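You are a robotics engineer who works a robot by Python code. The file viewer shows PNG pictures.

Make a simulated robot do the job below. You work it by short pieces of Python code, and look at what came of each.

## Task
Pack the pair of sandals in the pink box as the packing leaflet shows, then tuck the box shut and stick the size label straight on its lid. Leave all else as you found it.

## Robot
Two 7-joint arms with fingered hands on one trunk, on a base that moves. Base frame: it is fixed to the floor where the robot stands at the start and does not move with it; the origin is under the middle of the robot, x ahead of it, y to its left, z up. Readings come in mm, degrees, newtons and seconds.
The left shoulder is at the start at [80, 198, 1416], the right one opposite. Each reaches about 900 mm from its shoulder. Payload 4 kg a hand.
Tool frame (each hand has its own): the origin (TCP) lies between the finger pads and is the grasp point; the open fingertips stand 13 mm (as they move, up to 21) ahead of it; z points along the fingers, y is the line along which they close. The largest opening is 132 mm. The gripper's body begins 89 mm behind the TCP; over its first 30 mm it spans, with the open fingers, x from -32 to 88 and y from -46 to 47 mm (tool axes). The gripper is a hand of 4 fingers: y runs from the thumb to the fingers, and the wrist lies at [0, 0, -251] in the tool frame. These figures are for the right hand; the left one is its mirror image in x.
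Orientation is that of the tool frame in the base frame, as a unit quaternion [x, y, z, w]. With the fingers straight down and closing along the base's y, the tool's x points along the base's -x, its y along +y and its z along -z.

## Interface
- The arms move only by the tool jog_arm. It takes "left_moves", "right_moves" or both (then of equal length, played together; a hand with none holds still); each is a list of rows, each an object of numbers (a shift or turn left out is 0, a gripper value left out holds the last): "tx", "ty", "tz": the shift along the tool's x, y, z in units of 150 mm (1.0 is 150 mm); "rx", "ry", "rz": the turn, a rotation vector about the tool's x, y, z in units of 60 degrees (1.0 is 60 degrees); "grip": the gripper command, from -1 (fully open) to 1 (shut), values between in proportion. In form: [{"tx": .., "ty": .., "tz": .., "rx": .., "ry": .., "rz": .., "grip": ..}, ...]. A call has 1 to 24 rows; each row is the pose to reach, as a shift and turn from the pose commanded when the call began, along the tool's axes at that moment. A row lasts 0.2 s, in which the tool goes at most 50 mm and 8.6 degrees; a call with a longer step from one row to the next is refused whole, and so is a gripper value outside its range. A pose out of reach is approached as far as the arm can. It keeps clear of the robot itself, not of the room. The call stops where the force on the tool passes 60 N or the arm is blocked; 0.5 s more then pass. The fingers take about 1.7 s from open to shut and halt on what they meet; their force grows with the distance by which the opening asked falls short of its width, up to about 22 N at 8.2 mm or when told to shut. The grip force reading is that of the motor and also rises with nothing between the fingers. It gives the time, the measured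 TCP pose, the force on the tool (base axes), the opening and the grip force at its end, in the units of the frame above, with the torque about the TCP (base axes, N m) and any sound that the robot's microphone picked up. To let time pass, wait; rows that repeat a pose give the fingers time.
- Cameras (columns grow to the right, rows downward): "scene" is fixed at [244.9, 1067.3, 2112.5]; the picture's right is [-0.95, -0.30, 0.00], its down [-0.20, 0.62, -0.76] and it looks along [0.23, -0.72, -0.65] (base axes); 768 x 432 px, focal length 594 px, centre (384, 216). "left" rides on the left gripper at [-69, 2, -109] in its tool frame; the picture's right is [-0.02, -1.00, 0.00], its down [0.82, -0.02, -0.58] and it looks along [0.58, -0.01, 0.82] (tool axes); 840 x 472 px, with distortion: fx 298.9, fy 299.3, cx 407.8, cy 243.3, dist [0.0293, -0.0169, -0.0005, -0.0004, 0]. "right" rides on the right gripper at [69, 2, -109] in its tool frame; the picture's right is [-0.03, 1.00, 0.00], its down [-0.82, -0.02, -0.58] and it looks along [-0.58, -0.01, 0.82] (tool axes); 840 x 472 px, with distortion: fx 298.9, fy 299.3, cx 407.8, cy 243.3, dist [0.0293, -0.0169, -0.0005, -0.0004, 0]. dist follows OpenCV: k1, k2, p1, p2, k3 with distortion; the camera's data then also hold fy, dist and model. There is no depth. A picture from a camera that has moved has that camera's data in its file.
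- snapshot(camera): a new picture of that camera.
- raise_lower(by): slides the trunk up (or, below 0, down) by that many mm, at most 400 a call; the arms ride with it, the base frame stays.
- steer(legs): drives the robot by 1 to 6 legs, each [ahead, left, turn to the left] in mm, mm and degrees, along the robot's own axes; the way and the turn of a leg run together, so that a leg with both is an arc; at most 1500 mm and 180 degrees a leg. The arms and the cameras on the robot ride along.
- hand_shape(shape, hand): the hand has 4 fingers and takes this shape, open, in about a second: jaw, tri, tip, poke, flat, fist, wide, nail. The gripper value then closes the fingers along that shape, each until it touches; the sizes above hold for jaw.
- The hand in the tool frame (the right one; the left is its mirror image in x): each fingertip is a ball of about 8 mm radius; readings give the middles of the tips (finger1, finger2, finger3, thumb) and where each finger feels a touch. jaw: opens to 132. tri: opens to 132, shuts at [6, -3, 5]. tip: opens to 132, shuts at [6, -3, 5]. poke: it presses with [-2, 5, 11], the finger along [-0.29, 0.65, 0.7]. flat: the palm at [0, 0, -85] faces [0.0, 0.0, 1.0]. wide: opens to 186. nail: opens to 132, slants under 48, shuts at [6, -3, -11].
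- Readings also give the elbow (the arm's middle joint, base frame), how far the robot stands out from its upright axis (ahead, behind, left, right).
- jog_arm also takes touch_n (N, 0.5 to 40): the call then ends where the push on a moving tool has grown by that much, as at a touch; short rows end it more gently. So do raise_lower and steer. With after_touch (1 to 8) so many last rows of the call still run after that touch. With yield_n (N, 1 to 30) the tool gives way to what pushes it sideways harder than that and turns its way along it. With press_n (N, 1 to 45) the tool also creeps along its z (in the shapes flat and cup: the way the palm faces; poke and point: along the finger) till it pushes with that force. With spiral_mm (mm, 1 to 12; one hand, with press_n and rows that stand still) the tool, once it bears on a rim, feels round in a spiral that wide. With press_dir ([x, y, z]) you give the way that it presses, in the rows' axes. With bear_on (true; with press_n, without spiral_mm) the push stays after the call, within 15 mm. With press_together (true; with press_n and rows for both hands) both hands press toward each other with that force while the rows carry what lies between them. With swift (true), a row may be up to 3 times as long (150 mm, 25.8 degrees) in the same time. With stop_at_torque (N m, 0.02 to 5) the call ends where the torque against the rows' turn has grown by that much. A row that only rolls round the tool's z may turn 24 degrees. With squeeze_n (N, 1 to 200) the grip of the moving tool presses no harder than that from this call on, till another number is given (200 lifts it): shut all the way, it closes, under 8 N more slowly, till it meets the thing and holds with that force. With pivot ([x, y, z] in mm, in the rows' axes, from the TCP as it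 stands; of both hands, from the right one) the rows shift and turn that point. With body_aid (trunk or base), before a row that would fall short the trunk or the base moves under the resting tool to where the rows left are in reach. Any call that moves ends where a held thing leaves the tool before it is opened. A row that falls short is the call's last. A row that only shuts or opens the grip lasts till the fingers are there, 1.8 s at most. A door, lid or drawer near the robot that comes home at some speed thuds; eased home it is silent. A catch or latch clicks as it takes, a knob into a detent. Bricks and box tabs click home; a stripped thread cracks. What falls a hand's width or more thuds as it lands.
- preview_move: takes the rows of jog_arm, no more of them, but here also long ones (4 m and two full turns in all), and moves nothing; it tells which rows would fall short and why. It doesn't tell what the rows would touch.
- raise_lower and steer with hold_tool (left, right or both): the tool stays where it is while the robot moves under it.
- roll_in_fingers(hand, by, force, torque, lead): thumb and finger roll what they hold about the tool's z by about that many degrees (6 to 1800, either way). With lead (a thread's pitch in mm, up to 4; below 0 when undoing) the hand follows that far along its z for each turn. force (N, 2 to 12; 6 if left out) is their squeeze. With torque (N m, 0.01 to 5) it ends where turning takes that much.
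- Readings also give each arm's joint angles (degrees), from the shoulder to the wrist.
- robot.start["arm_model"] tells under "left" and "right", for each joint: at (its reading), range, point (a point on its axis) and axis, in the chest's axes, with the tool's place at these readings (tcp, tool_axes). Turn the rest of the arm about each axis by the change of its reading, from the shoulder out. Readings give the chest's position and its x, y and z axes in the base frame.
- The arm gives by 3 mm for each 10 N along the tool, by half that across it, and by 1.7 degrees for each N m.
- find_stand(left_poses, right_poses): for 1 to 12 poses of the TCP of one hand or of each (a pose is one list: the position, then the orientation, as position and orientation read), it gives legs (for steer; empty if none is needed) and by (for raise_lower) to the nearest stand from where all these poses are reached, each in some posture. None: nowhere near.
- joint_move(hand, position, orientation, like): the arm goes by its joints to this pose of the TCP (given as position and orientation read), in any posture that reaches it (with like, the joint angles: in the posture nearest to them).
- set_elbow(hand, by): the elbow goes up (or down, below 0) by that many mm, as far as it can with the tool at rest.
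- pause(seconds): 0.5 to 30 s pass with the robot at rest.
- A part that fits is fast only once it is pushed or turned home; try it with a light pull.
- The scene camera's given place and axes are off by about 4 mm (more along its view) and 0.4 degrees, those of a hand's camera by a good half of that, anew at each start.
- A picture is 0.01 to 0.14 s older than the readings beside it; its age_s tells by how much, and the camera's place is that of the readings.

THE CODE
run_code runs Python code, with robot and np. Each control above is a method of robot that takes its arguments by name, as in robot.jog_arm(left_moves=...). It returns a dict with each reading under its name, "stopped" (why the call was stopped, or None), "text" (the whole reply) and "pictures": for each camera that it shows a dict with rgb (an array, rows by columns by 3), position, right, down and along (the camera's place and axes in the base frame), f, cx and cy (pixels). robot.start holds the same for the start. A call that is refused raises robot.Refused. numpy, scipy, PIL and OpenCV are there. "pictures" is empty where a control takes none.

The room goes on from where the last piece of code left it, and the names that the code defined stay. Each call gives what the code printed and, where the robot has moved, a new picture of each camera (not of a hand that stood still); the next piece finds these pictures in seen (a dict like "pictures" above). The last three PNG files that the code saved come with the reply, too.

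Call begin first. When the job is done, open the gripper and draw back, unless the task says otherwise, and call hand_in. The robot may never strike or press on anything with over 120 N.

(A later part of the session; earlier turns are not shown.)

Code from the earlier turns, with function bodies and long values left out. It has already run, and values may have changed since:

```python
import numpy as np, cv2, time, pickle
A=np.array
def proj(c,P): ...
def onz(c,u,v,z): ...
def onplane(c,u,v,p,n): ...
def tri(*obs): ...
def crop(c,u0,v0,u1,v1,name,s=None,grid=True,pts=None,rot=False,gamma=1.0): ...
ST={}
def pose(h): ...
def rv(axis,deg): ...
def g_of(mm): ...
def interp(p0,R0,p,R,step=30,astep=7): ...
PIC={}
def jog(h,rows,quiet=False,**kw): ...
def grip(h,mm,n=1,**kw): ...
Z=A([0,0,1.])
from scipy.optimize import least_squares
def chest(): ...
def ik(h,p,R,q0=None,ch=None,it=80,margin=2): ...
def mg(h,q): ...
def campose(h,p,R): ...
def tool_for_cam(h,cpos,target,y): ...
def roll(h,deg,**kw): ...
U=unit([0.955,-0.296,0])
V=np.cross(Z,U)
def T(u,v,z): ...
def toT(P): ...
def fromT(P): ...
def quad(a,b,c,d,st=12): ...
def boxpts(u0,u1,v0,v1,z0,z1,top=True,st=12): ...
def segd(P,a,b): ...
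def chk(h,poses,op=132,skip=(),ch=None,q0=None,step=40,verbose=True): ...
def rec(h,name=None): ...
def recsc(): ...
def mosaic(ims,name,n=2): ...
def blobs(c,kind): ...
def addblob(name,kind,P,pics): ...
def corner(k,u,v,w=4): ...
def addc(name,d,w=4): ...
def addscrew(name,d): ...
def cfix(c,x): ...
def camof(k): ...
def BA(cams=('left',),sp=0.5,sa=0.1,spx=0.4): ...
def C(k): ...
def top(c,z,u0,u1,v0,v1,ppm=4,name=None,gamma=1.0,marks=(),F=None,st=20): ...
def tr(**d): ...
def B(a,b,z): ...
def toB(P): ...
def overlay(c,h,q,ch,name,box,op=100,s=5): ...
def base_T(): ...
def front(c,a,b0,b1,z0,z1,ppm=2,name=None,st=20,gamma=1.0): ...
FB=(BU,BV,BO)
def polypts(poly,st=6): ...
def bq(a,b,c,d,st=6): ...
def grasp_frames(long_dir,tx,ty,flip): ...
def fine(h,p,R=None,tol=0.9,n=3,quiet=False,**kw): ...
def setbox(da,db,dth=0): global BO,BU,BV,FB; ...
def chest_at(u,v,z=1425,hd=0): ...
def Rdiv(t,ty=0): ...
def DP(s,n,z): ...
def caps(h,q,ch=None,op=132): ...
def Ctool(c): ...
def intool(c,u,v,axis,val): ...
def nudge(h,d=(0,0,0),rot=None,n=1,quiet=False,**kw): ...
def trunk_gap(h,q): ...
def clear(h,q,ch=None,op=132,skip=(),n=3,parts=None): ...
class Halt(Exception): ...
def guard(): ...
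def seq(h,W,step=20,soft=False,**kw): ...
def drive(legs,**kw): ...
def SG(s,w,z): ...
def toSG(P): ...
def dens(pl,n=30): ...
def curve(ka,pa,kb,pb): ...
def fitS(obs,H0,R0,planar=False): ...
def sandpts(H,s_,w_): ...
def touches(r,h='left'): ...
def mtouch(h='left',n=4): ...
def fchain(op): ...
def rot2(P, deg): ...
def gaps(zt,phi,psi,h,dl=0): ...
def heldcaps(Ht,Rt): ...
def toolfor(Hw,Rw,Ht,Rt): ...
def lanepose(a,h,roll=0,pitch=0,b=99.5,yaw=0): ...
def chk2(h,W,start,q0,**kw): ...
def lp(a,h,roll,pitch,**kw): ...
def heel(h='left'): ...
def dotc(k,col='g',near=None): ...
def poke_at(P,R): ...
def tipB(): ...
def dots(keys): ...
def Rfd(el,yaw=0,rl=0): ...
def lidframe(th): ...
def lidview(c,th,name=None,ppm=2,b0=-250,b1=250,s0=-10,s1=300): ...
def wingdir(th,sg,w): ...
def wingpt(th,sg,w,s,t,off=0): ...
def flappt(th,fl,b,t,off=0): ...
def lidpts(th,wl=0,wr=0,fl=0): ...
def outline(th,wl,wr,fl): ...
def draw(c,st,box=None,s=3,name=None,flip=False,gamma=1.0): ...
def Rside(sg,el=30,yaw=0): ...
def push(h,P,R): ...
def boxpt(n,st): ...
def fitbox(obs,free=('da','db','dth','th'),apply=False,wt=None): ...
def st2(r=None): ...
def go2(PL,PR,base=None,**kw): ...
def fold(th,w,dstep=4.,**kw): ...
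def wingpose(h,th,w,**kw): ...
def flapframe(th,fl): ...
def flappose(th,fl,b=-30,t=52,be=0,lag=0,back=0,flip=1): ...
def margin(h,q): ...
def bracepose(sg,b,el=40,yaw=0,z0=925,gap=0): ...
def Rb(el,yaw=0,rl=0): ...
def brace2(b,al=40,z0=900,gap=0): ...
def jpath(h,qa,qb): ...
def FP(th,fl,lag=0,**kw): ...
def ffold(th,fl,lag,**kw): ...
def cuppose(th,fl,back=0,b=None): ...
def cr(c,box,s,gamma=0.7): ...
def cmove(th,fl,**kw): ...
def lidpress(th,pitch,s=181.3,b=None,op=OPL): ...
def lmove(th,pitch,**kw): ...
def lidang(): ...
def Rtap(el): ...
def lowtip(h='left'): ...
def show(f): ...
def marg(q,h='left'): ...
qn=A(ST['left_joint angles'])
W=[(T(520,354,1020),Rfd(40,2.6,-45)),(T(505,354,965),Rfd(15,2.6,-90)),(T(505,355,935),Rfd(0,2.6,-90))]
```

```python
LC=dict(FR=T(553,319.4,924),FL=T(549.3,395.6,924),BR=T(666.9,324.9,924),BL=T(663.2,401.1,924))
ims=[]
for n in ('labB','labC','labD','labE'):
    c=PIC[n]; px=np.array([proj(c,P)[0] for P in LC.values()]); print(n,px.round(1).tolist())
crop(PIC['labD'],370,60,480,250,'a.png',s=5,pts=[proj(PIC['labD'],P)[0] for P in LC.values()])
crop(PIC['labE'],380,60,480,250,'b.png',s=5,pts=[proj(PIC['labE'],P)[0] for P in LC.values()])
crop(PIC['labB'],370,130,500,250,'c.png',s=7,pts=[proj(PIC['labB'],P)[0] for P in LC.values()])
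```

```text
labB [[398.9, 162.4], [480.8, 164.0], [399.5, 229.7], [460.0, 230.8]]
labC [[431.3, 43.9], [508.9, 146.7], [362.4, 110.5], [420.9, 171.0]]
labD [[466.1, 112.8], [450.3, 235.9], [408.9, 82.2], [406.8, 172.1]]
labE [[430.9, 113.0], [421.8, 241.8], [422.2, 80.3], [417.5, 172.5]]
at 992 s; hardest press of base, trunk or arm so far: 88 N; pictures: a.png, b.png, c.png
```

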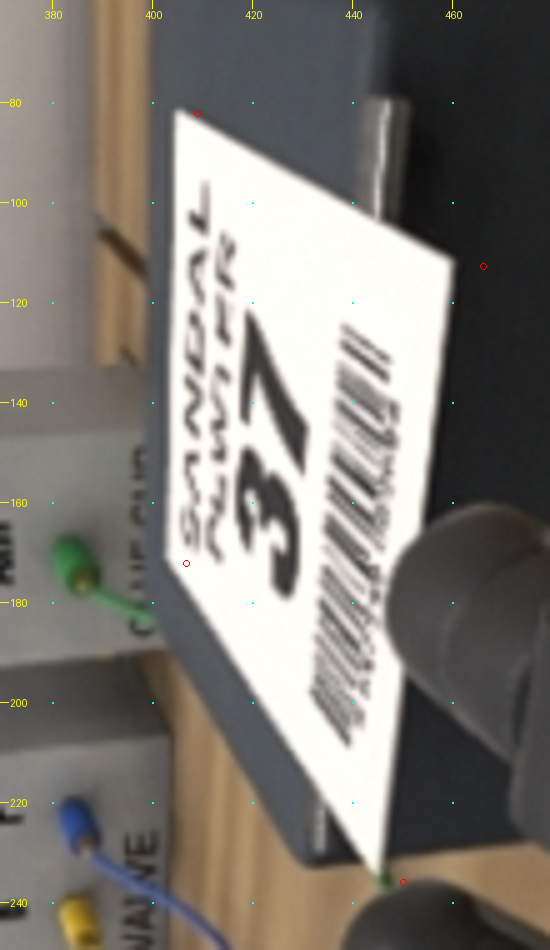

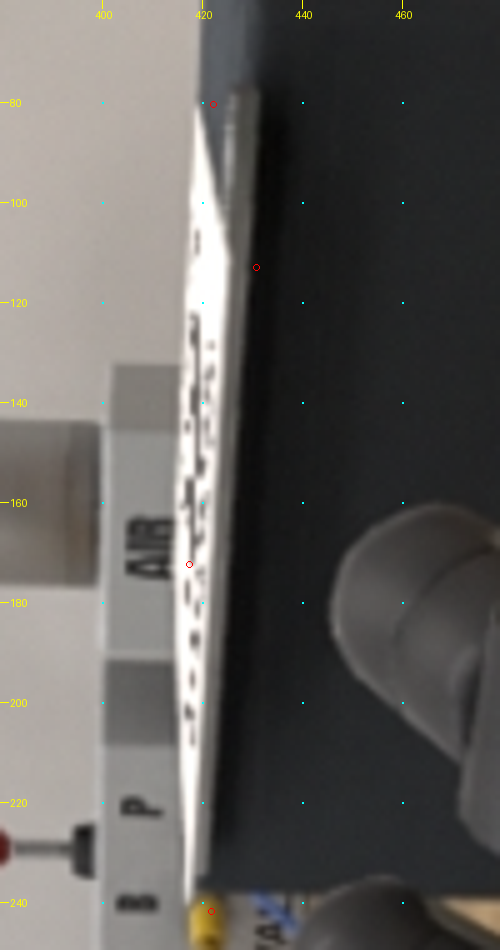

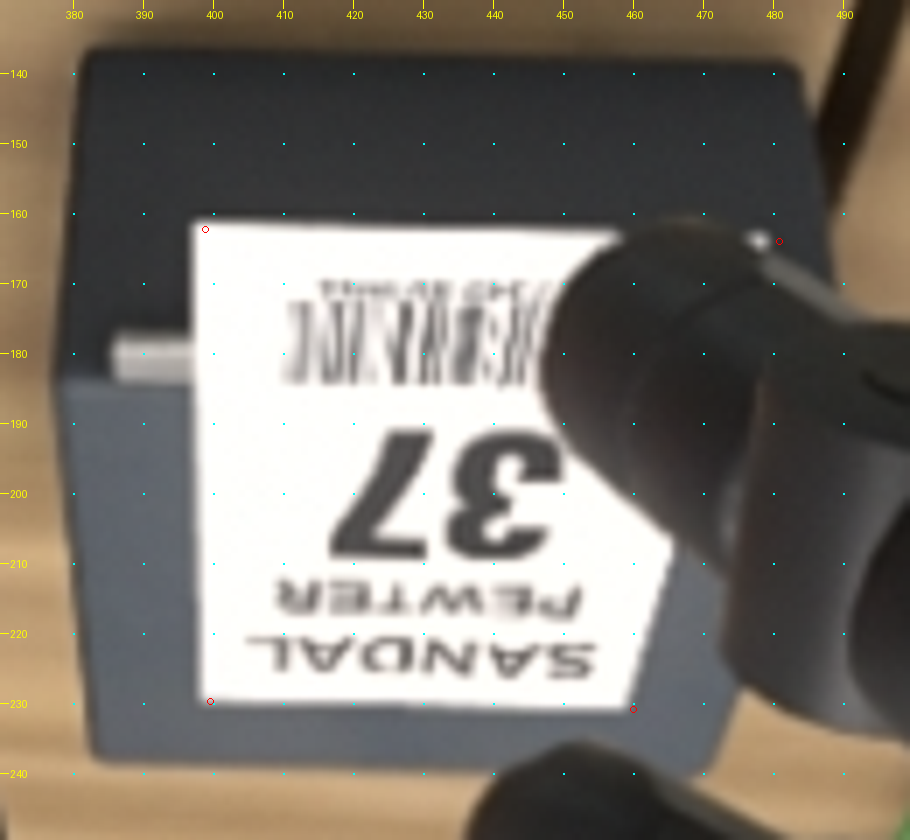

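```python
OB=[('labD','FR',460.1,111.5),('labD','BR',404.6,81.2),('labD','BL',402.5,171.5),('labD','FL',445.6,235.5),
    ('labE','FR',425.6,111.3),('labE','BR',418.8,79.5),('labE','FL',417.2,241),
    ('labB','FR',396.8,161.0),('labB','BR',398.0,229.7),('labB','BL',459.0,231.0)]
def labpts(x,w=76,l=114):
    R=rv(Z,x[3]); O=T(x[0],x[1],x[2]); Uu,Vv=R@U,R@V
    return dict(FR=O-Vv*w/2,FL=O+Vv*w/2,BR=O-Vv*w/2+Uu*l,BL=O+Vv*w/2+Uu*l)
def res(x):
    L=labpts(x); return np.concatenate([proj(PIC[n],L[k])[0]-A([u,v]) for n,k,u,v in OB])
s=least_squares(res,[551,357,925,2.6]); print(s.x.round(1), s.fun.reshape(-1,2).round(1).tolist())
LX=s.x
# peel bar corner
print(toT(tri([(PIC['labD'],448.5,79),(PIC['labB'],385.5,178.5)])) if False else '')
print(toT(onz(PIC['labB'],385.5,178.5,925)),toT(onz(PIC['labD'],448,79,925)),toT(onz(PIC['labB'],385.5,184,925)))
```

```text
[549.5 356.1 927.3   2.7] [[1.8, -0.1], [1.0, -0.3], [1.5, 0.1], [1.2, 0.6], [-1.2, -0.3], [-0.6, -0.8], [-0.4, 0.4], [0.8, 2.5], [0.5, 1.4], [0.2, 1.3]]

[574.46 307.05 925.  ] [580.45 308.47 925.  ] [582.45 307.07 925.  ]
at 992 s; hardest press of base, trunk or arm so far: 88 N; pictures: none, as the robot has not moved
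```

```python
RG=Rfd(0,2.7,-90); LU=rv(Z,2.7)@U; LV=rv(Z,2.7)@V
PG=T(550.3,356.5,926.7)+LU*5.0
seq('left',[(PG-LU*35,RG)],step=10,touch_n=3)
grip('left',22,quiet=True)
seq('left',[(PG,RG)],step=6,touch_n=2)
print(ST['left_fingertips'])
c=rec('left','labF')
crop(c,330,90,490,330,'a.png',s=4)
```

```text
left T [519.17 353.66 926.7 ] B [-114.89  483.47  926.7 ] F [0.6, -0.7, -0.6] M [-0.02, -0.03, 0.0] q [35.1, -15.3, 12.2, 83.6, 114.5, -38.4, -97.7] open 32.2
left T [555.81 357.06 926.4 ] B [-78.16 485.6  926.4 ] F [0.5, 0.2, -1.2] M [-0.03, 0.0, -0.04] q [31.6, -9.1, 10.8, 78.7, 116.2, -34.8, -100.6] open 20.4
[[-18.1, 19.1, 6.1], [17.6, 18.9, 5.1], [17.9, -18.3, 5.7], [-18.8, -19.0, 6.6]]
at 996 s; hardest press of base, trunk or arm so far: 88 N; pictures: scene, left, a.png
```

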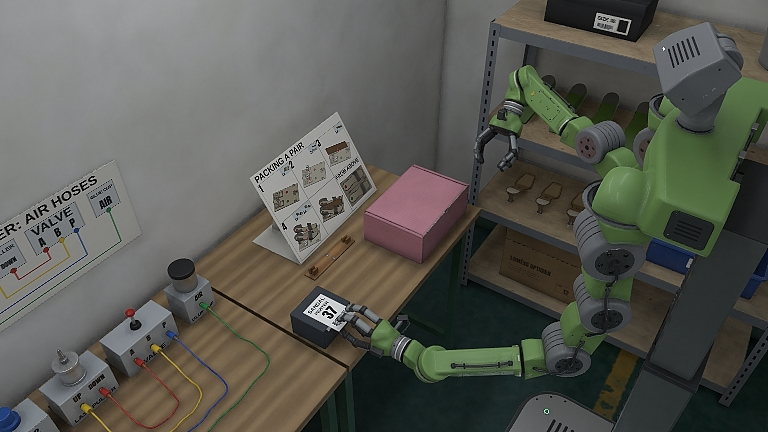

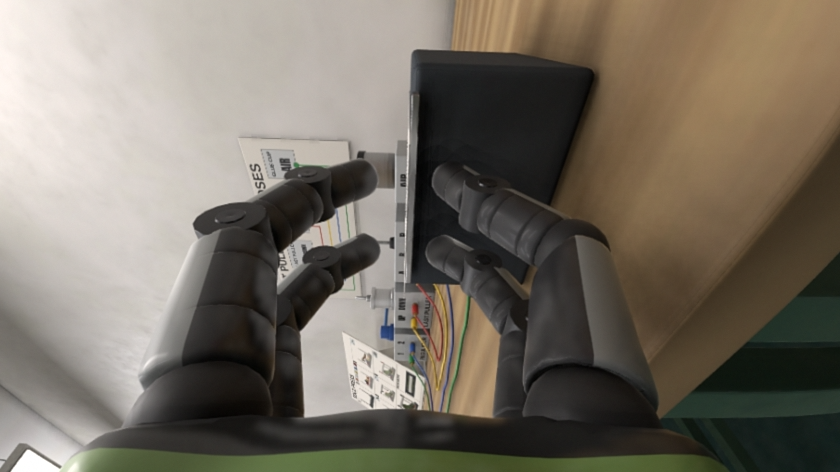

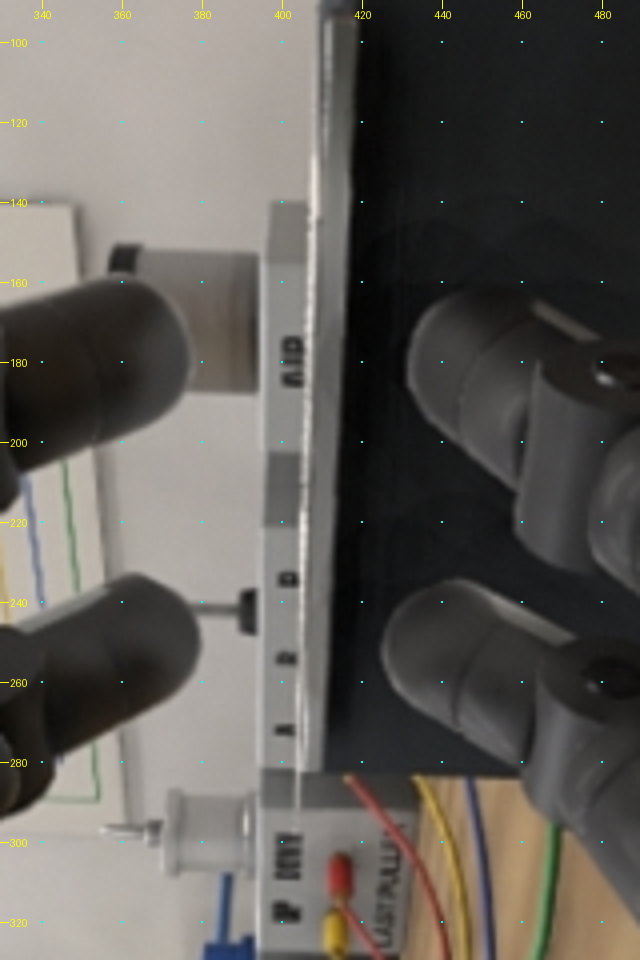

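```python
nudge('left',(0,0,-1.0),quiet=True)
r=jog('left',[dict(grip=g_of(8))]*2,quiet=True,squeeze_n=10)
r=jog('left',[dict(grip=1)]*4)
print(ST['left_fingertips'], [ (k,r[k]) for k in r if 'touch' in k or 'sound' in k])
c=rec('left','labG')
crop(c,330,90,490,330,'a.png',s=4)
```

```text
left p=[637.6 177.2 926.9] z=[0.968, -0.25, -0.002] y=[0.002, 0.002, 1.0] F=[-0.9, -0.1, 0.4] M=[-0.03, 0.03, -0.02] open=0.0 gf=10.1 | left_mean force: [0.04, -0.17, -0.23] | left_touch: [[-17.9, -0.4, 4.0], [17.3, 0.3, 4.0], [18.8, 0.6, 4.1], [-19.6, 0.3, 5.1]] | right_mean force: [-0.03, -0.06, -0.2] | left joints allow a turn about the tool's z of: [70.0, -290.0]
[[-18.0, 6.2, 4.4], [17.7, 6.6, 3.9], [17.4, -4.9, 5.5], [-19.7, -6.3, 5.2]] [('left_touch', [[-17.9, -0.4, 4.0], [17.3, 0.3, 4.0], [18.8, 0.6, 4.1], [-19.6, 0.3, 5.1]])]
at 999 s; hardest press of base, trunk or arm so far: 88 N; pictures: scene, left, a.png
```

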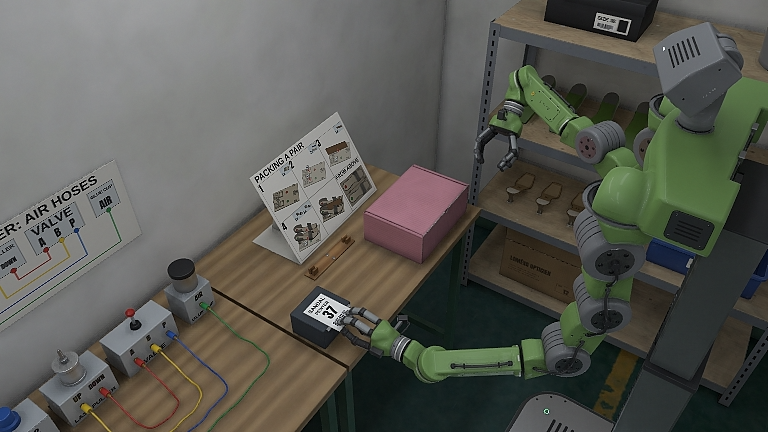

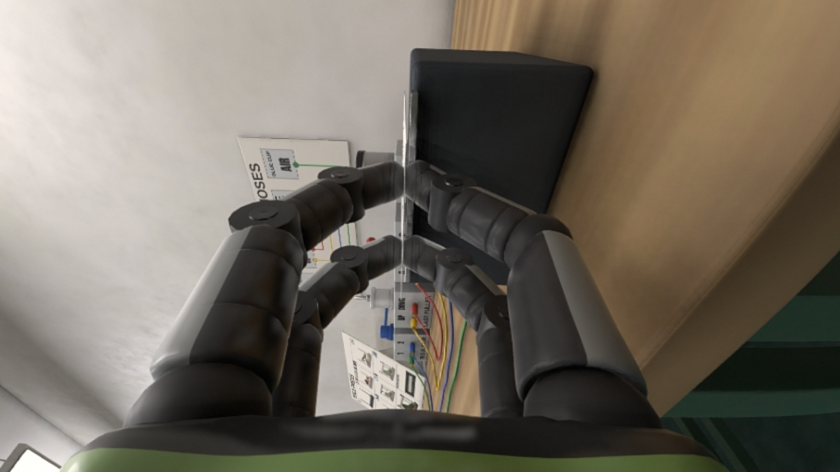

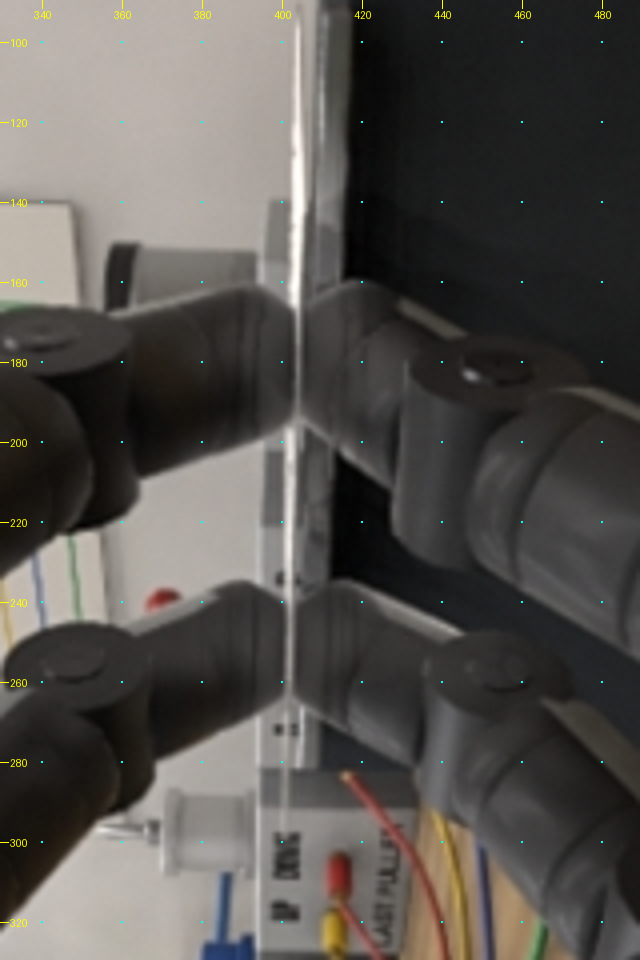

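```python
p,R=pose('left')
seq('left',[(p+Z*2-LU*4,R)],step=1.5,touch_n=3)
seq('left',[(p+Z*12-LU*20,R)],step=4,touch_n=3)
c=rec('left','labH'); s_=recsc()
crop(c,330,40,490,330,'a.png',s=3)
crop(s_,280,270,400,370,'b.png',s=8)
```

```text
left T [553.59 358.15 927.5 ] B [-80.35 486.77 927.5 ] F [0.0, -0.4, -0.2] M [-0.01, 0.0, 0.01] q [32.0, -9.8, 11.2, 79.4, 115.5, -35.0, -99.7] open 0.0
left T [535.67 355.84 940.3 ] B [-98.33 485.08 940.3 ] F [-0.2, 0.2, -0.2] M [-0.01, 0.04, 0.04] q [33.6, -14.0, 13.3, 83.3, 111.8, -36.2, -95.0] open 0.0
at 1002 s; hardest press of base, trunk or arm so far: 88 N; pictures: scene, left, a.png, b.png
```

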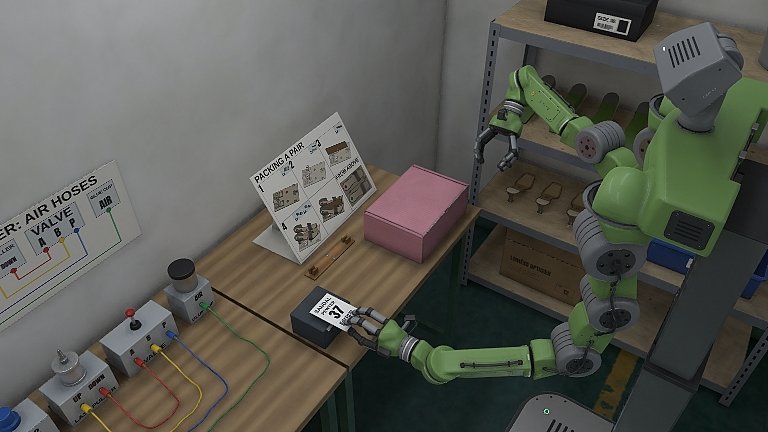

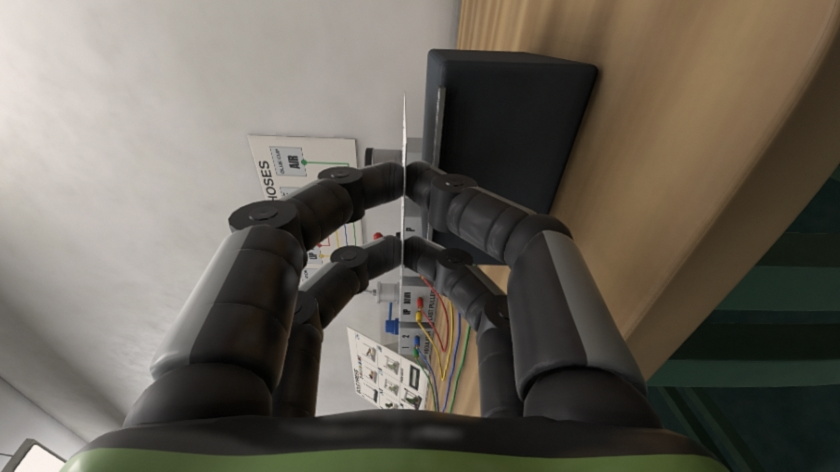

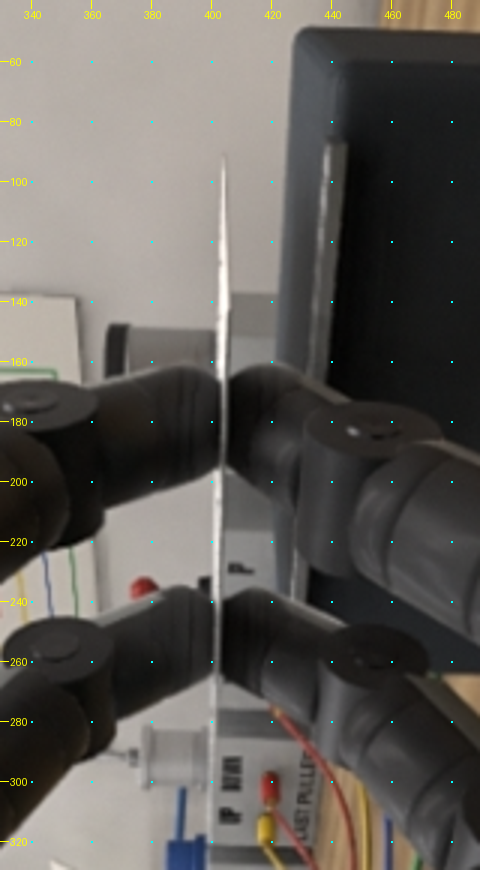

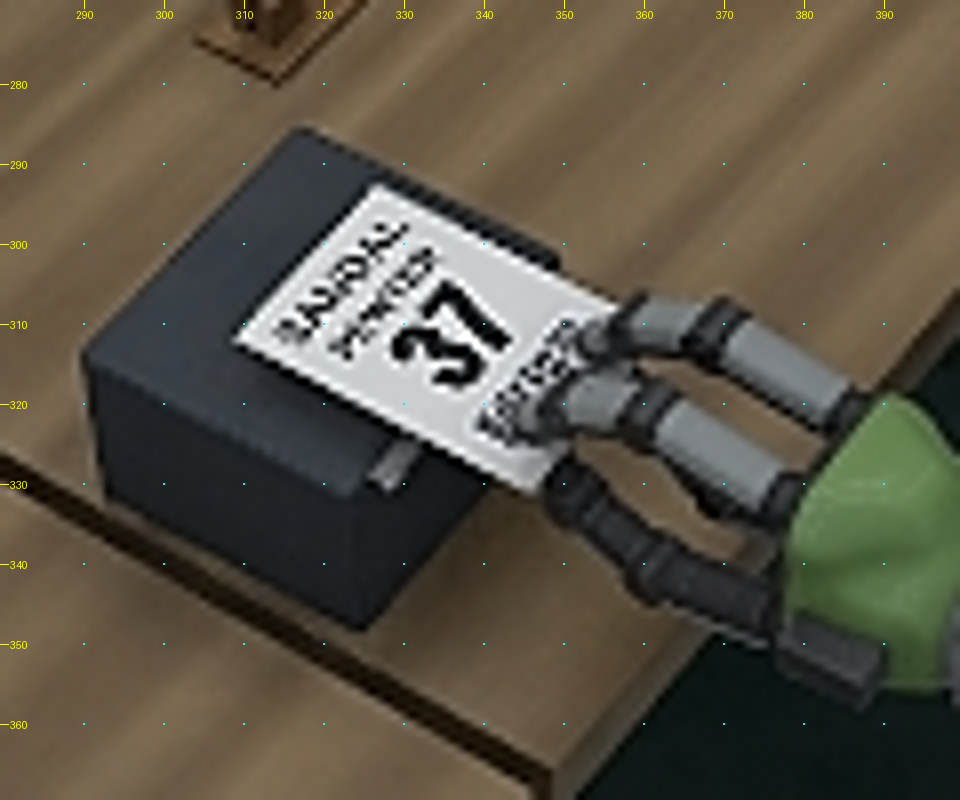

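```python
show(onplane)
c=PIC['labH']; p,R=c['tool']
def tl(c,u,v,ax,val):
    p,R=c['tool']; n=R[:,ax]; P=onplane(c,u,v,p+n*val,n); return R.T@(P-p)
for nm,(u,v) in dict(tip=(421,161),d1=(445,172),dj=(470,180),mid=(505,197),mj=(545,214),mj2=(570,230),prox=(610,293),base=(648,358)).items():
    print(nm,tl(c,u,v,0,-18).round(1),tl(c,u,v,0,-26).round(1))
print('label BR/FR/FL rows')
for nm,P in dict(BR=(-38,0,109),FR=(-38,0,-5),FL=(38,0,-5),BL=(38,0,109)).items(): print(nm,proj(c,p+R@A(P))[0].round(1))
crop(c,390,140,670,420,'a.png',s=4)
```

```text
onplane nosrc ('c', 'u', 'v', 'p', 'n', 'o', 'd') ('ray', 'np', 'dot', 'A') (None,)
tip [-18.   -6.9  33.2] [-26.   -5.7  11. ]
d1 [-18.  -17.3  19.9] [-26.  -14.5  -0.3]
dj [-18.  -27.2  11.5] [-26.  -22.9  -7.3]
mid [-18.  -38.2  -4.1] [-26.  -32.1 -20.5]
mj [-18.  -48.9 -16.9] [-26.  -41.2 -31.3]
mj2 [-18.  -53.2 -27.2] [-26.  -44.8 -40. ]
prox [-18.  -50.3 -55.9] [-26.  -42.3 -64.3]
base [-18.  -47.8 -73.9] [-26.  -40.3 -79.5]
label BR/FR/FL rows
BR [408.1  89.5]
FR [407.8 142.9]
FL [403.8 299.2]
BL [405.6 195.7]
at 1002 s; hardest press of base, trunk or arm so far: 88 N; pictures: a.png
```

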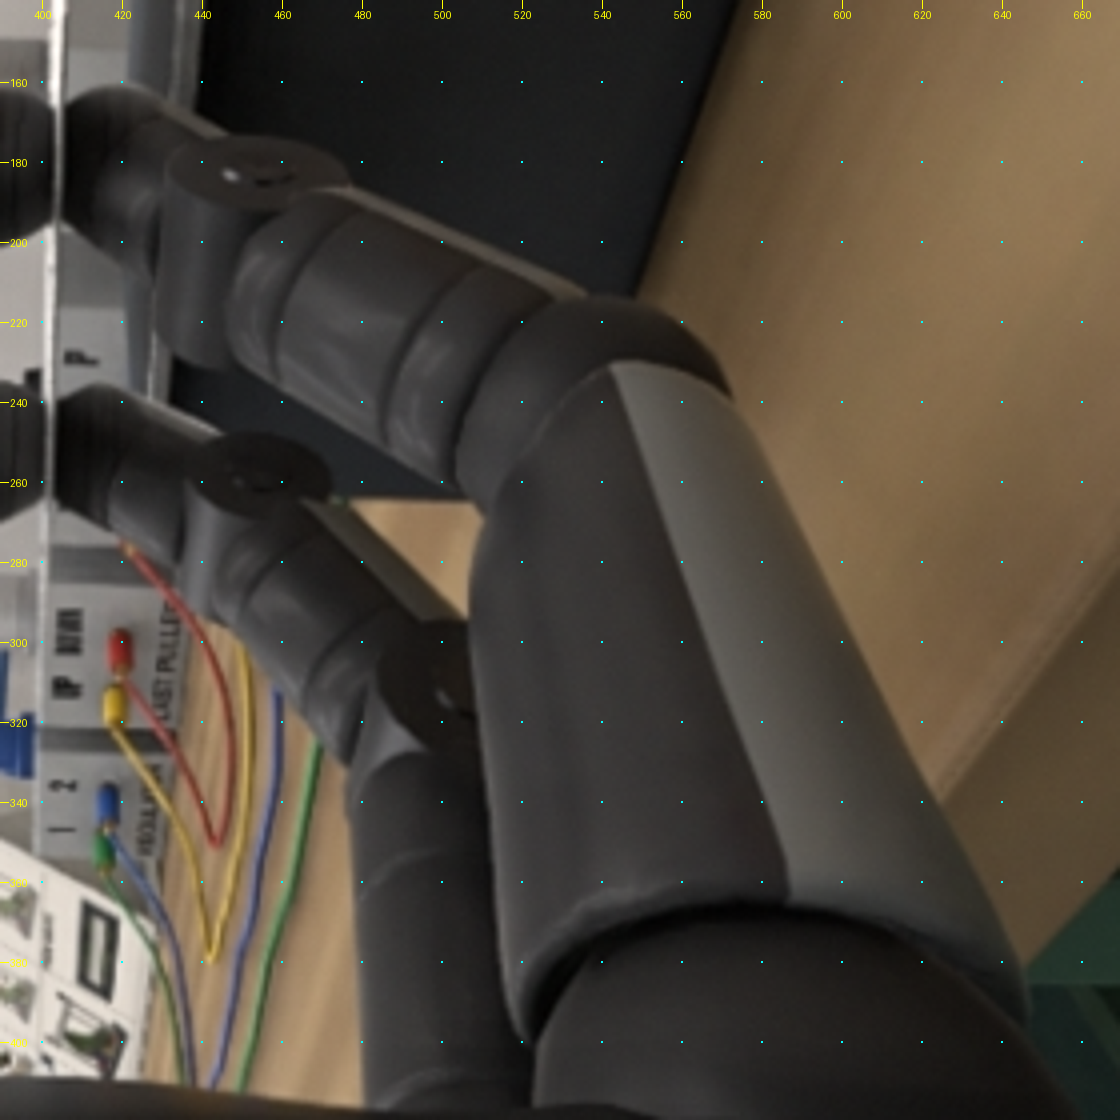

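```python
qL=A(ST['left_joint angles']); qR=A(ST['right_joint angles'])
W0=[(T(530,340,1000),Rfd(10,2.7,-90)),(T(560,320,1040),Rfd(21,2.3,-90))]
q1=chk('left',W0,op=0)
bt=base_T()
for (u,v,z) in ((0,-100,1347),(40,-100,1347),(40,-200,1347),(80,-200,1347),(60,-300,1347)):
    print('--- stand',u,v,z)
    ch=chest_at(u,v,z)
    P0=T(560+u-bt[0],320+v-bt[1],1040)
    q=q1.copy(); worst=999; emax=0
    for pp,RR in interp(P0,Rb(21,0,-90),B(-45,-2,1040),Rb(21,0,-90),30,7)+[(B(-45,-2,1000),Rb(21,0,-90))]:
        q,e,a=ik('left',pp,RR,q,ch); worst=min(worst,trunk_gap('left',q)); emax=max(emax,e)
    print('L',q.round(),'gap',round(worst),round(trunk_gap('left',q)),'err',round(emax,1))
    for el,yw in ((50,0),(50,-25),(55,-40)):
        q,e,a=ik('right',B(45,-15,990),rv(Z,yw)@Rtap(el),A([22,12,57,24,97,-140,38.]),ch,it=100)
        print('R',el,yw,q.round(),round(e,1),clear('right',q,ch,op=30,skip=('lid','box','div','sandGbox')))
```

```text
[ 530.  340. 1000.] q [ 31. -29.  37.  90.  68. -38. -48.] err 0.0 worst [(36, 'TRUNK', 'j3'), (75, 'disp', 'tip'), (117, 'table', 'fin')] end [(36, 'TRUNK', 'j3'), (75, 'disp', 'tip'), (117, 'table', 'fin')]
[ 560.  320. 1040.] q [ 24. -31.  55.  86.  43. -53. -15.] err 0.0 worst [(28, 'TRUNK', 'j3'), (100, 'disp', 'tip'), (164, 'table', 'fin')] end [(28, 'TRUNK', 'j3'), (100, 'disp', 'tip'), (164, 'table', 'fin')]
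--- stand 0 -100 1347
L [-39. -17.  47.  71. -34. -61.  70.] gap 18 133 err 0.0
R 50 0 [   0.   67.    1.   15.   73. -104.   27.] 0.1 [(116, 'table', 'tip'), (164, 'leaf', 'fin'), (249, 'TRUNK', 'j3')]
R 50 -25 [ -1.  27.  42.  29.  66. -98.  54.] 0.1 [(116, 'table', 'tip'), (173, 'TRUNK', 'j3'), (176, 'leaf', 'tip')]
R 55 -40 [ -5.  19.  51.  33.  53. -94.  71.] 0.0 [(117, 'table', 'tip'), (150, 'TRUNK', 'j3'), (175, 'leaf', 'tip')]
--- stand 40 -100 1347
L [-43. -23.  49.  77. -35. -65.  74.] gap 16 130 err 0.0
R 50 0 [   0.   39.   33.   21.   78. -115.   39.] 0.0 [(116, 'table', 'tip'), (164, 'leaf', 'fin'), (201, 'TRUNK', 'j3')]
R 50 -25 [  -1.   14.   54.   35.   68. -102.   58.] 0.0 [(116, 'table', 'tip'), (138, 'TRUNK', 'j3'), (176, 'leaf', 'tip')]
R 55 -40 [ -5.   6.  61.  39.  55. -97.  74.] 0.0 [(117, 'table', 'tip'), (118, 'TRUNK', 'j3'), (175, 'leaf', 'tip')]
--- stand 40 -200 1347
L [-28. -36.  51.  88. -28. -52.  58.] gap 16 118 err 0.0
R 50 0 [  -9.   43.   29.   20.   73. -105.   40.] 0.0 [(116, 'table', 'tip'), (164, 'leaf', 'fin'), (192, 'shelf', 'sh')]
R 50 -25 [-12.  17.  51.  33.  60. -93.  62.] 0.0 [(116, 'table', 'tip'), (141, 'TRUNK', 'j3'), (176, 'leaf', 'tip')]
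R 55 -40 [-17.  12.  57.  35.  47. -90.  81.] 0.2 [(117, 'table', 'tip'), (128, 'TRUNK', 'j3'), (176, 'leaf', 'tip')]
--- stand 80 -200 1347
L [-32. -42.  50.  94. -31. -55.  63.] gap 11 117 err 0.1
R 50 0 [ -10.   26.   45.   26.   75. -110.   47.] 0.0 [(116, 'table', 'tip'), (162, 'TRUNK', 'j3'), (164, 'leaf', 'fin')]
R 50 -25 [-13.   5.  60.  39.  61. -95.  66.] 0.0 [(114, 'TRUNK', 'j3'), (116, 'table', 'tip'), (176, 'leaf', 'tip')]
R 55 -40 [-18.   0.  66.  40.  47. -92.  84.] 0.1 [(107, 'TRUNK', 'j3'), (117, 'table', 'tip'), (176, 'leaf', 'tip')]
--- stand 60 -300 1347
L [ -8. -47.  52.  96.  -8. -39.  29.] gap 11 79 err 0.1
R 50 0 [-19.  46.  27.  18.  67. -95.  43.] 0.0 [(94, 'shelf', 'sh'), (116, 'table', 'tip'), (164, 'leaf', 'fin')]
R 50 -25 [-23.  21.  49.  30.  52. -84.  68.] 0.1 [(95, 'shelf', 'sh'), (116, 'table', 'tip'), (142, 'TRUNK', 'j3')]
R 55 -40 [-28.  18.  54.  30.  38. -83.  88.] 0.0 [(96, 'shelf', 'sh'), (117, 'table', 'tip'), (135, 'TRUNK', 'j3')]
at 1002 s; hardest press of base, trunk or arm so far: 88 N; pictures: none, as the robot has not moved
```

```python
W0=[(T(560,345,995),Rfd(8,2.7,-90)),(T(610,320,1040),Rfd(21,2.0,-90))]
q1=chk('left',W0,op=0)
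seq('left',W0,step=20,astep=4)
print('gap',trunk_gap('left',A(ST['left_joint angles'])), 'chest',chest()[0][2])
drive([[40,-105,0]])
print(clear('right',A(ST['right_joint angles']),op=50))
W1=[(B(-30,150,1045),Rb(21,0,-90)),(B(-45,-2,1040),Rb(21,0,-90))]
chk('left',W1,op=0)
print(toB(pose('right')[0]))
```

```text
[560. 345. 995.] q [ 29. -23.  34.  85.  71. -34. -53.] err 0.0 worst [(38, 'disp', 'tip'), (65, 'TRUNK', 'j3'), (76, 'table', 'fin')] end [(52, 'TRUNK', 'j3'), (56, 'disp', 'fin'), (106, 'table', 'fin')]
[ 610.  320. 1040.] q [ 21. -22.  55.  75.  39. -50. -13.] err 0.0 worst [(46, 'TRUNK', 'j3'), (68, 'disp', 'fin'), (135, 'table', 'fin')] end [(51, 'TRUNK', 'j3'), (91, 'disp', 'fin'), (163, 'table', 'fin')]
left T [ 610.43  319.65 1039.7 ] B [ -24.86  446.33 1039.7 ] F [-0.2, -0.4, 0.3] M [0.03, 0.01, 0.03] q [21.1, -22.1, 54.4, 76.3, 38.9, -51.0, -12.5] open 0.0
gap 51.024401829816355 chest 1345.7
base [   0.48 -120.46 1345.2 ] [-39.1, -112.3, -17.9] {}
[(119, 'shelf', 'wr'), (140, 'TRUNK', 'j3'), (142, 'box', 'tip')]
[ 615.52   23.32 1045.  ] q [-11. -34.  59.  85.  -6. -49.  32.] err 0.0 worst [(32, 'TRUNK', 'j3'), (107, 'box', 'fin'), (117, 'lid', 'fin')] end [(59, 'lid', 'fin'), (60, 'box', 'fin'), (82, 'TRUNK', 'j3')]
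[ 605.78 -129.11 1040.  ] q [-36. -21.  54.  76. -28. -64.  64.] err 0.0 worst [(54, 'box', 'fin'), (54, 'lid', 'fin'), (78, 'sandGbox', 'fin')] end [(54, 'box', 'fin'), (54, 'lid', 'fin'), (78, 'sandGbox', 'fin')]
[-145.15 -214.13 1104.5 ]
at 1007 s; hardest press of base, trunk or arm so far: 88 N; pictures: scene, right, left
```

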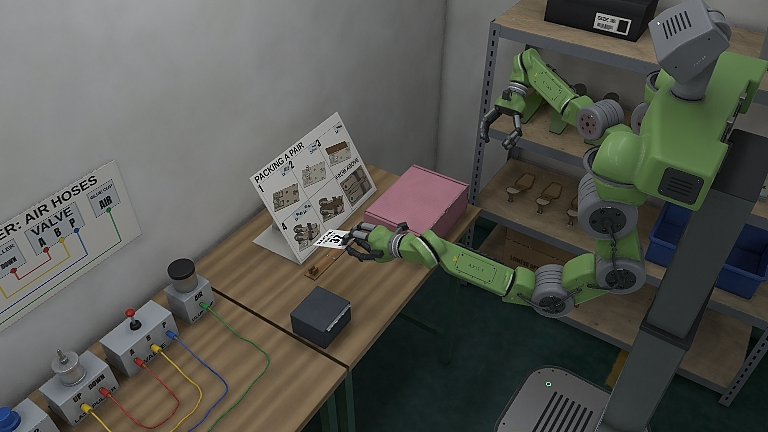

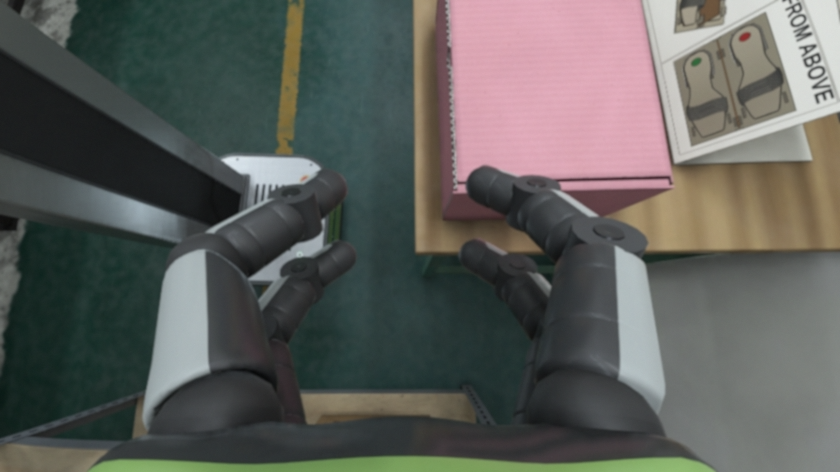

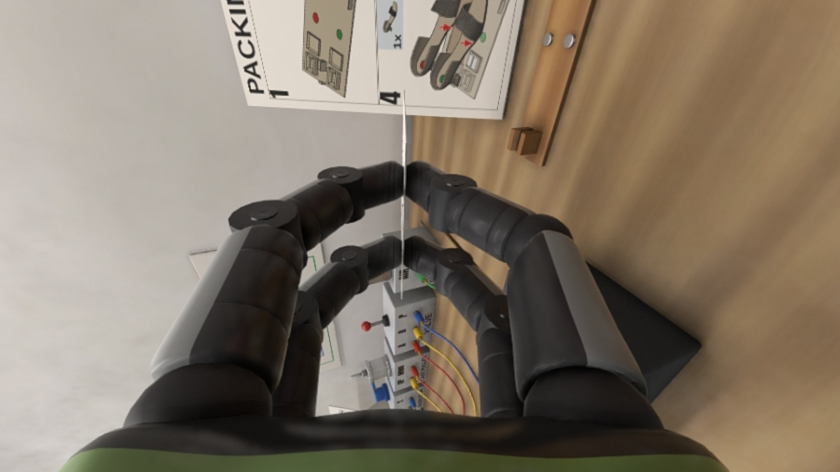

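```python
RP=rv(Z,-15)@Rtap(50)
WR=[(B(30,-190,1080),RP)]
chk('right',WR,op=50)
seq('right',WR,step=30)
seq('left',W1,step=20,astep=4)
rec('right','plR0'); rec('left','plL0')
```

```text
[ 687.22 -314.41 1080.  ] q [  14.   44.   36.   23.   86. -128.   53.] err 0.1 worst [(107, 'box', 'tip'), (111, 'lid', 'tip'), (135, 'div', 'tip')] end [(107, 'box', 'tip'), (111, 'lid', 'tip'), (135, 'div', 'tip')]
right T [ 688.17 -313.52 1079.5 ] B [  30.98 -189.14 1079.5 ] F [-0.2, 0.2, 0.6] M [-0.01, 0.02, 0.01] q [14.6, 43.9, 39.8, 19.1, 85.1, -125.6, 50.8] open 49.8
left T [ 606.5 -128.4 1039. ] B [ -44.25   -1.31 1039.  ] F [-0.3, 0.1, 0.1] M [0.0, 0.02, -0.03] q [-35.9, -20.5, 53.1, 76.4, -27.5, -64.5, 63.3] open 0.0
at 1014 s; hardest press of base, trunk or arm so far: 88 N; pictures: scene, right, left
```

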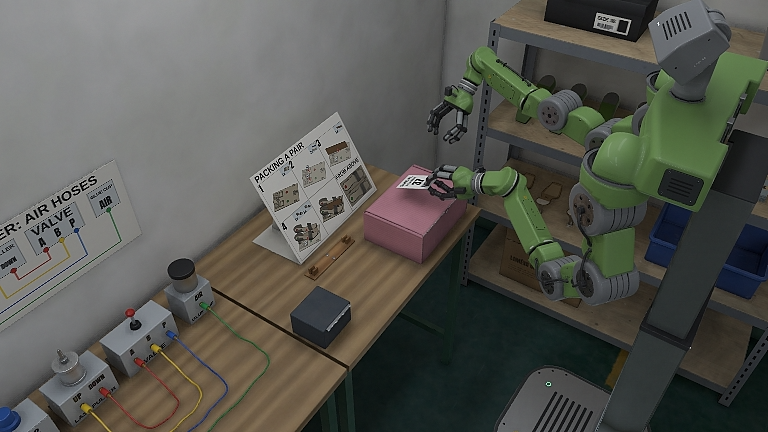

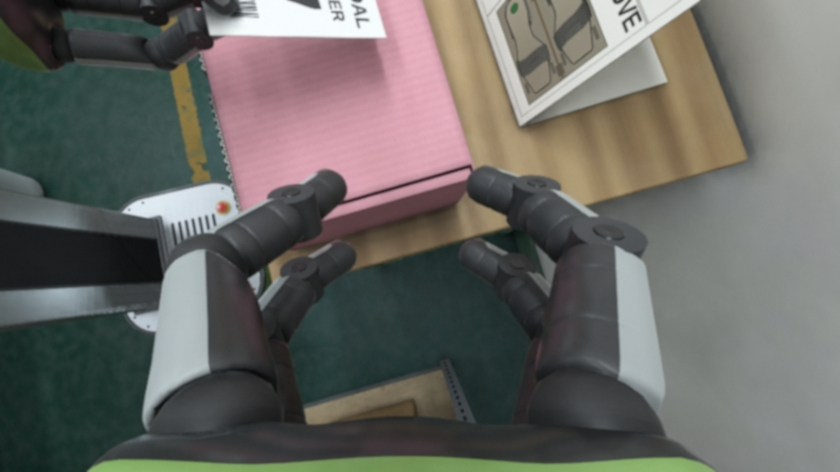

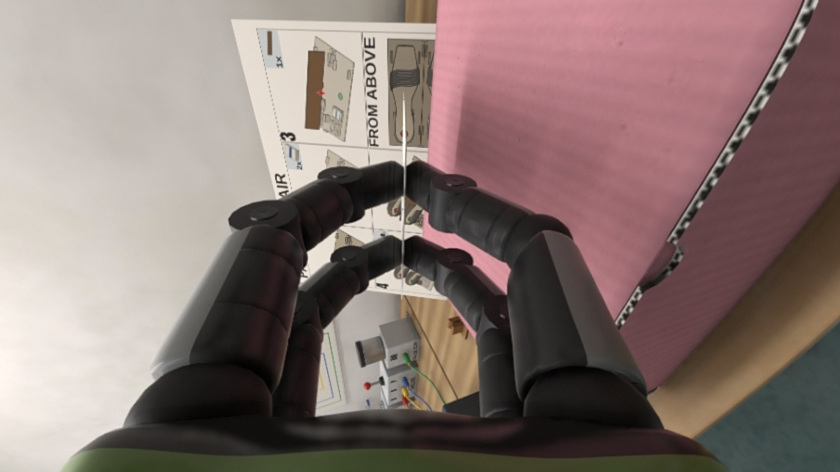

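```python
seq('left',[(B(-45,-2,1015),Rb(21,0,-90))],step=8,touch_n=3)
grip('right',100,quiet=True)
WR=[(B(55,-60,1100),RP)]
chk('right',WR,op=100)
seq('right',WR,step=20,touch_n=5)
c=rec('right','plR1'); rec('left','plL1')
top(c,962,-130,130,-170,170,3.5,'a.png',F=FB)
```

```text
left T [ 605.25 -129.1  1015.1 ] B [ -45.52   -1.97 1015.1 ] F [-0.3, -0.9, -0.1] M [0.0, 0.01, -0.01] q [-36.1, -20.0, 50.0, 75.2, -31.5, -60.9, 66.3] open 0.0
[ 707.72 -183.63 1100.  ] q [   2.   46.   38.   21.   78. -116.   57.] err 0.0 worst [(102, 'box', 'tip'), (103, 'lid', 'tip'), (137, 'div', 'tip')] end [(116, 'lid', 'tip'), (117, 'box', 'tip'), (150, 'div', 'tip')]
right T [ 707.8  -182.64 1100.6 ] B [  55.12  -59.02 1100.6 ] F [-0.2, -1.0, 0.2] M [0.04, 0.0, 0.04] q [1.8, 45.7, 39.9, 19.1, 78.4, -116.4, 56.7] open 99.9
at 1024 s; hardest press of base, trunk or arm so far: 88 N; pictures: scene, right, left, a.png
```

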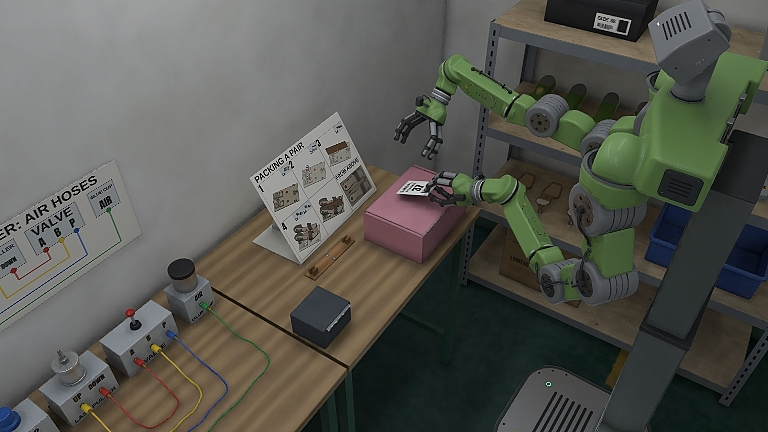

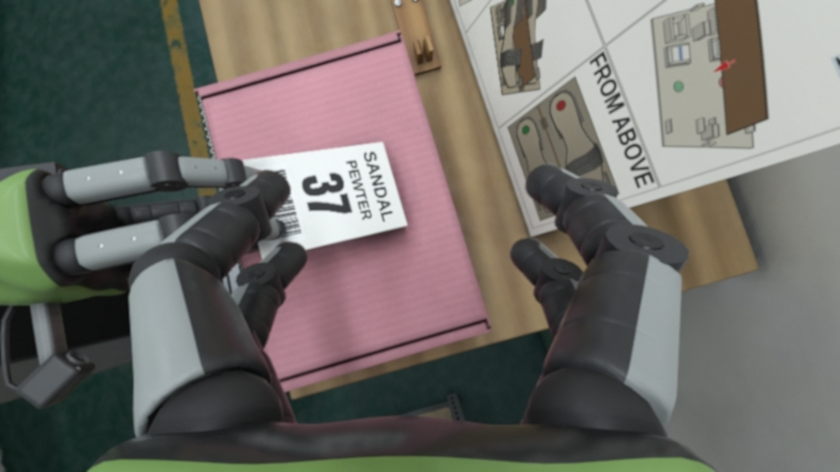

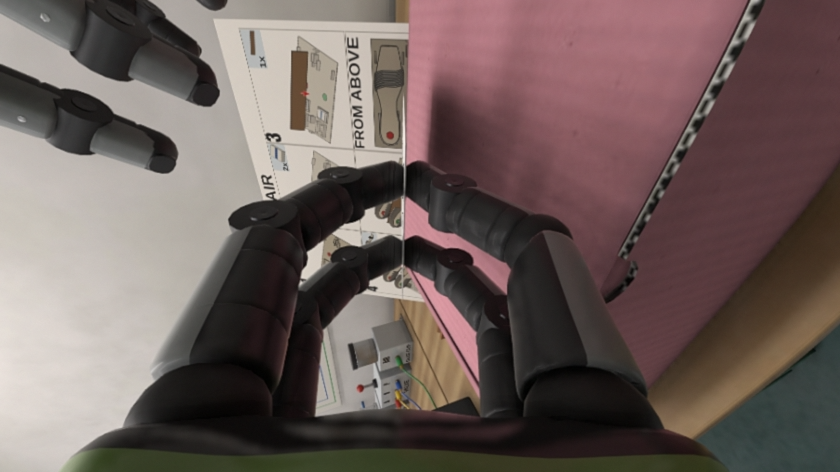

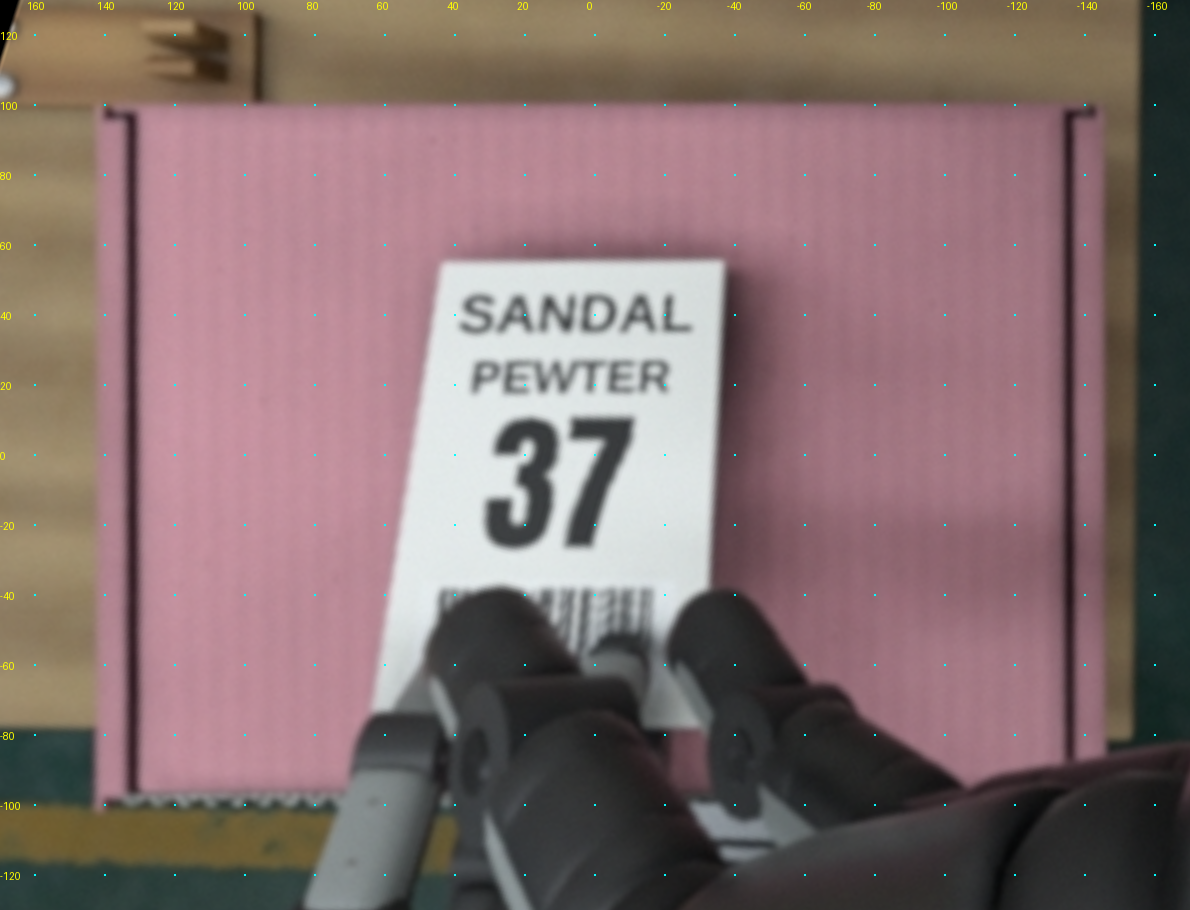

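```python
RL=Rb(21,-0.3,-90)
ims=[cr(PIC['plL1'],(375,70,445,200),5,1.0)]
for z in (1006,1003,1001,999):
    seq('left',[(B(-44,-2,z),RL)],step=2,touch_n=2)
    c=rec('left','dn%d'%z); ims.append(cr(c,(375,70,445,200),5,1.0))
    print({k:ST[k] for k in ST if 'sound' in k or 'heard' in k})
mosaic(ims,'a.png',5)
```

```text
left T [ 607.82 -130.29 1006.6 ] B [ -43.     -3.25 1006.6 ] F [0.4, -0.4, 0.0] M [0.01, 0.01, 0.01] q [-36.0, -19.5, 48.8, 74.3, -32.6, -59.7, 67.2] open 0.0
{}
left T [ 606.05 -128.96 1002.5 ] B [ -44.73   -1.86 1002.5 ] F [0.0, -0.7, -0.4] M [0.0, -0.01, 0.03] q [-35.6, -19.9, 48.9, 74.5, -31.8, -59.0, 66.4] open 0.0
{}
left T [ 607.25 -128.79 1001.  ] B [ -43.51   -1.73 1001.  ] F [0.7, 0.5, 0.2] M [0.01, -0.01, -0.03] q [-36.0, -19.4, 48.5, 74.0, -32.5, -59.5, 67.1] open 0.0
{}
left T [ 606.75 -128.85  998.6 ] B [-44.02  -1.77 998.6 ] F [-0.2, 0.7, 0.1] M [-0.01, 0.01, 0.01] q [-36.0, -19.4, 48.3, 74.0, -32.7, -59.3, 67.3] open 0.0
{}
at 1027 s; hardest press of base, trunk or arm so far: 88 N; pictures: scene, left, a.png
```

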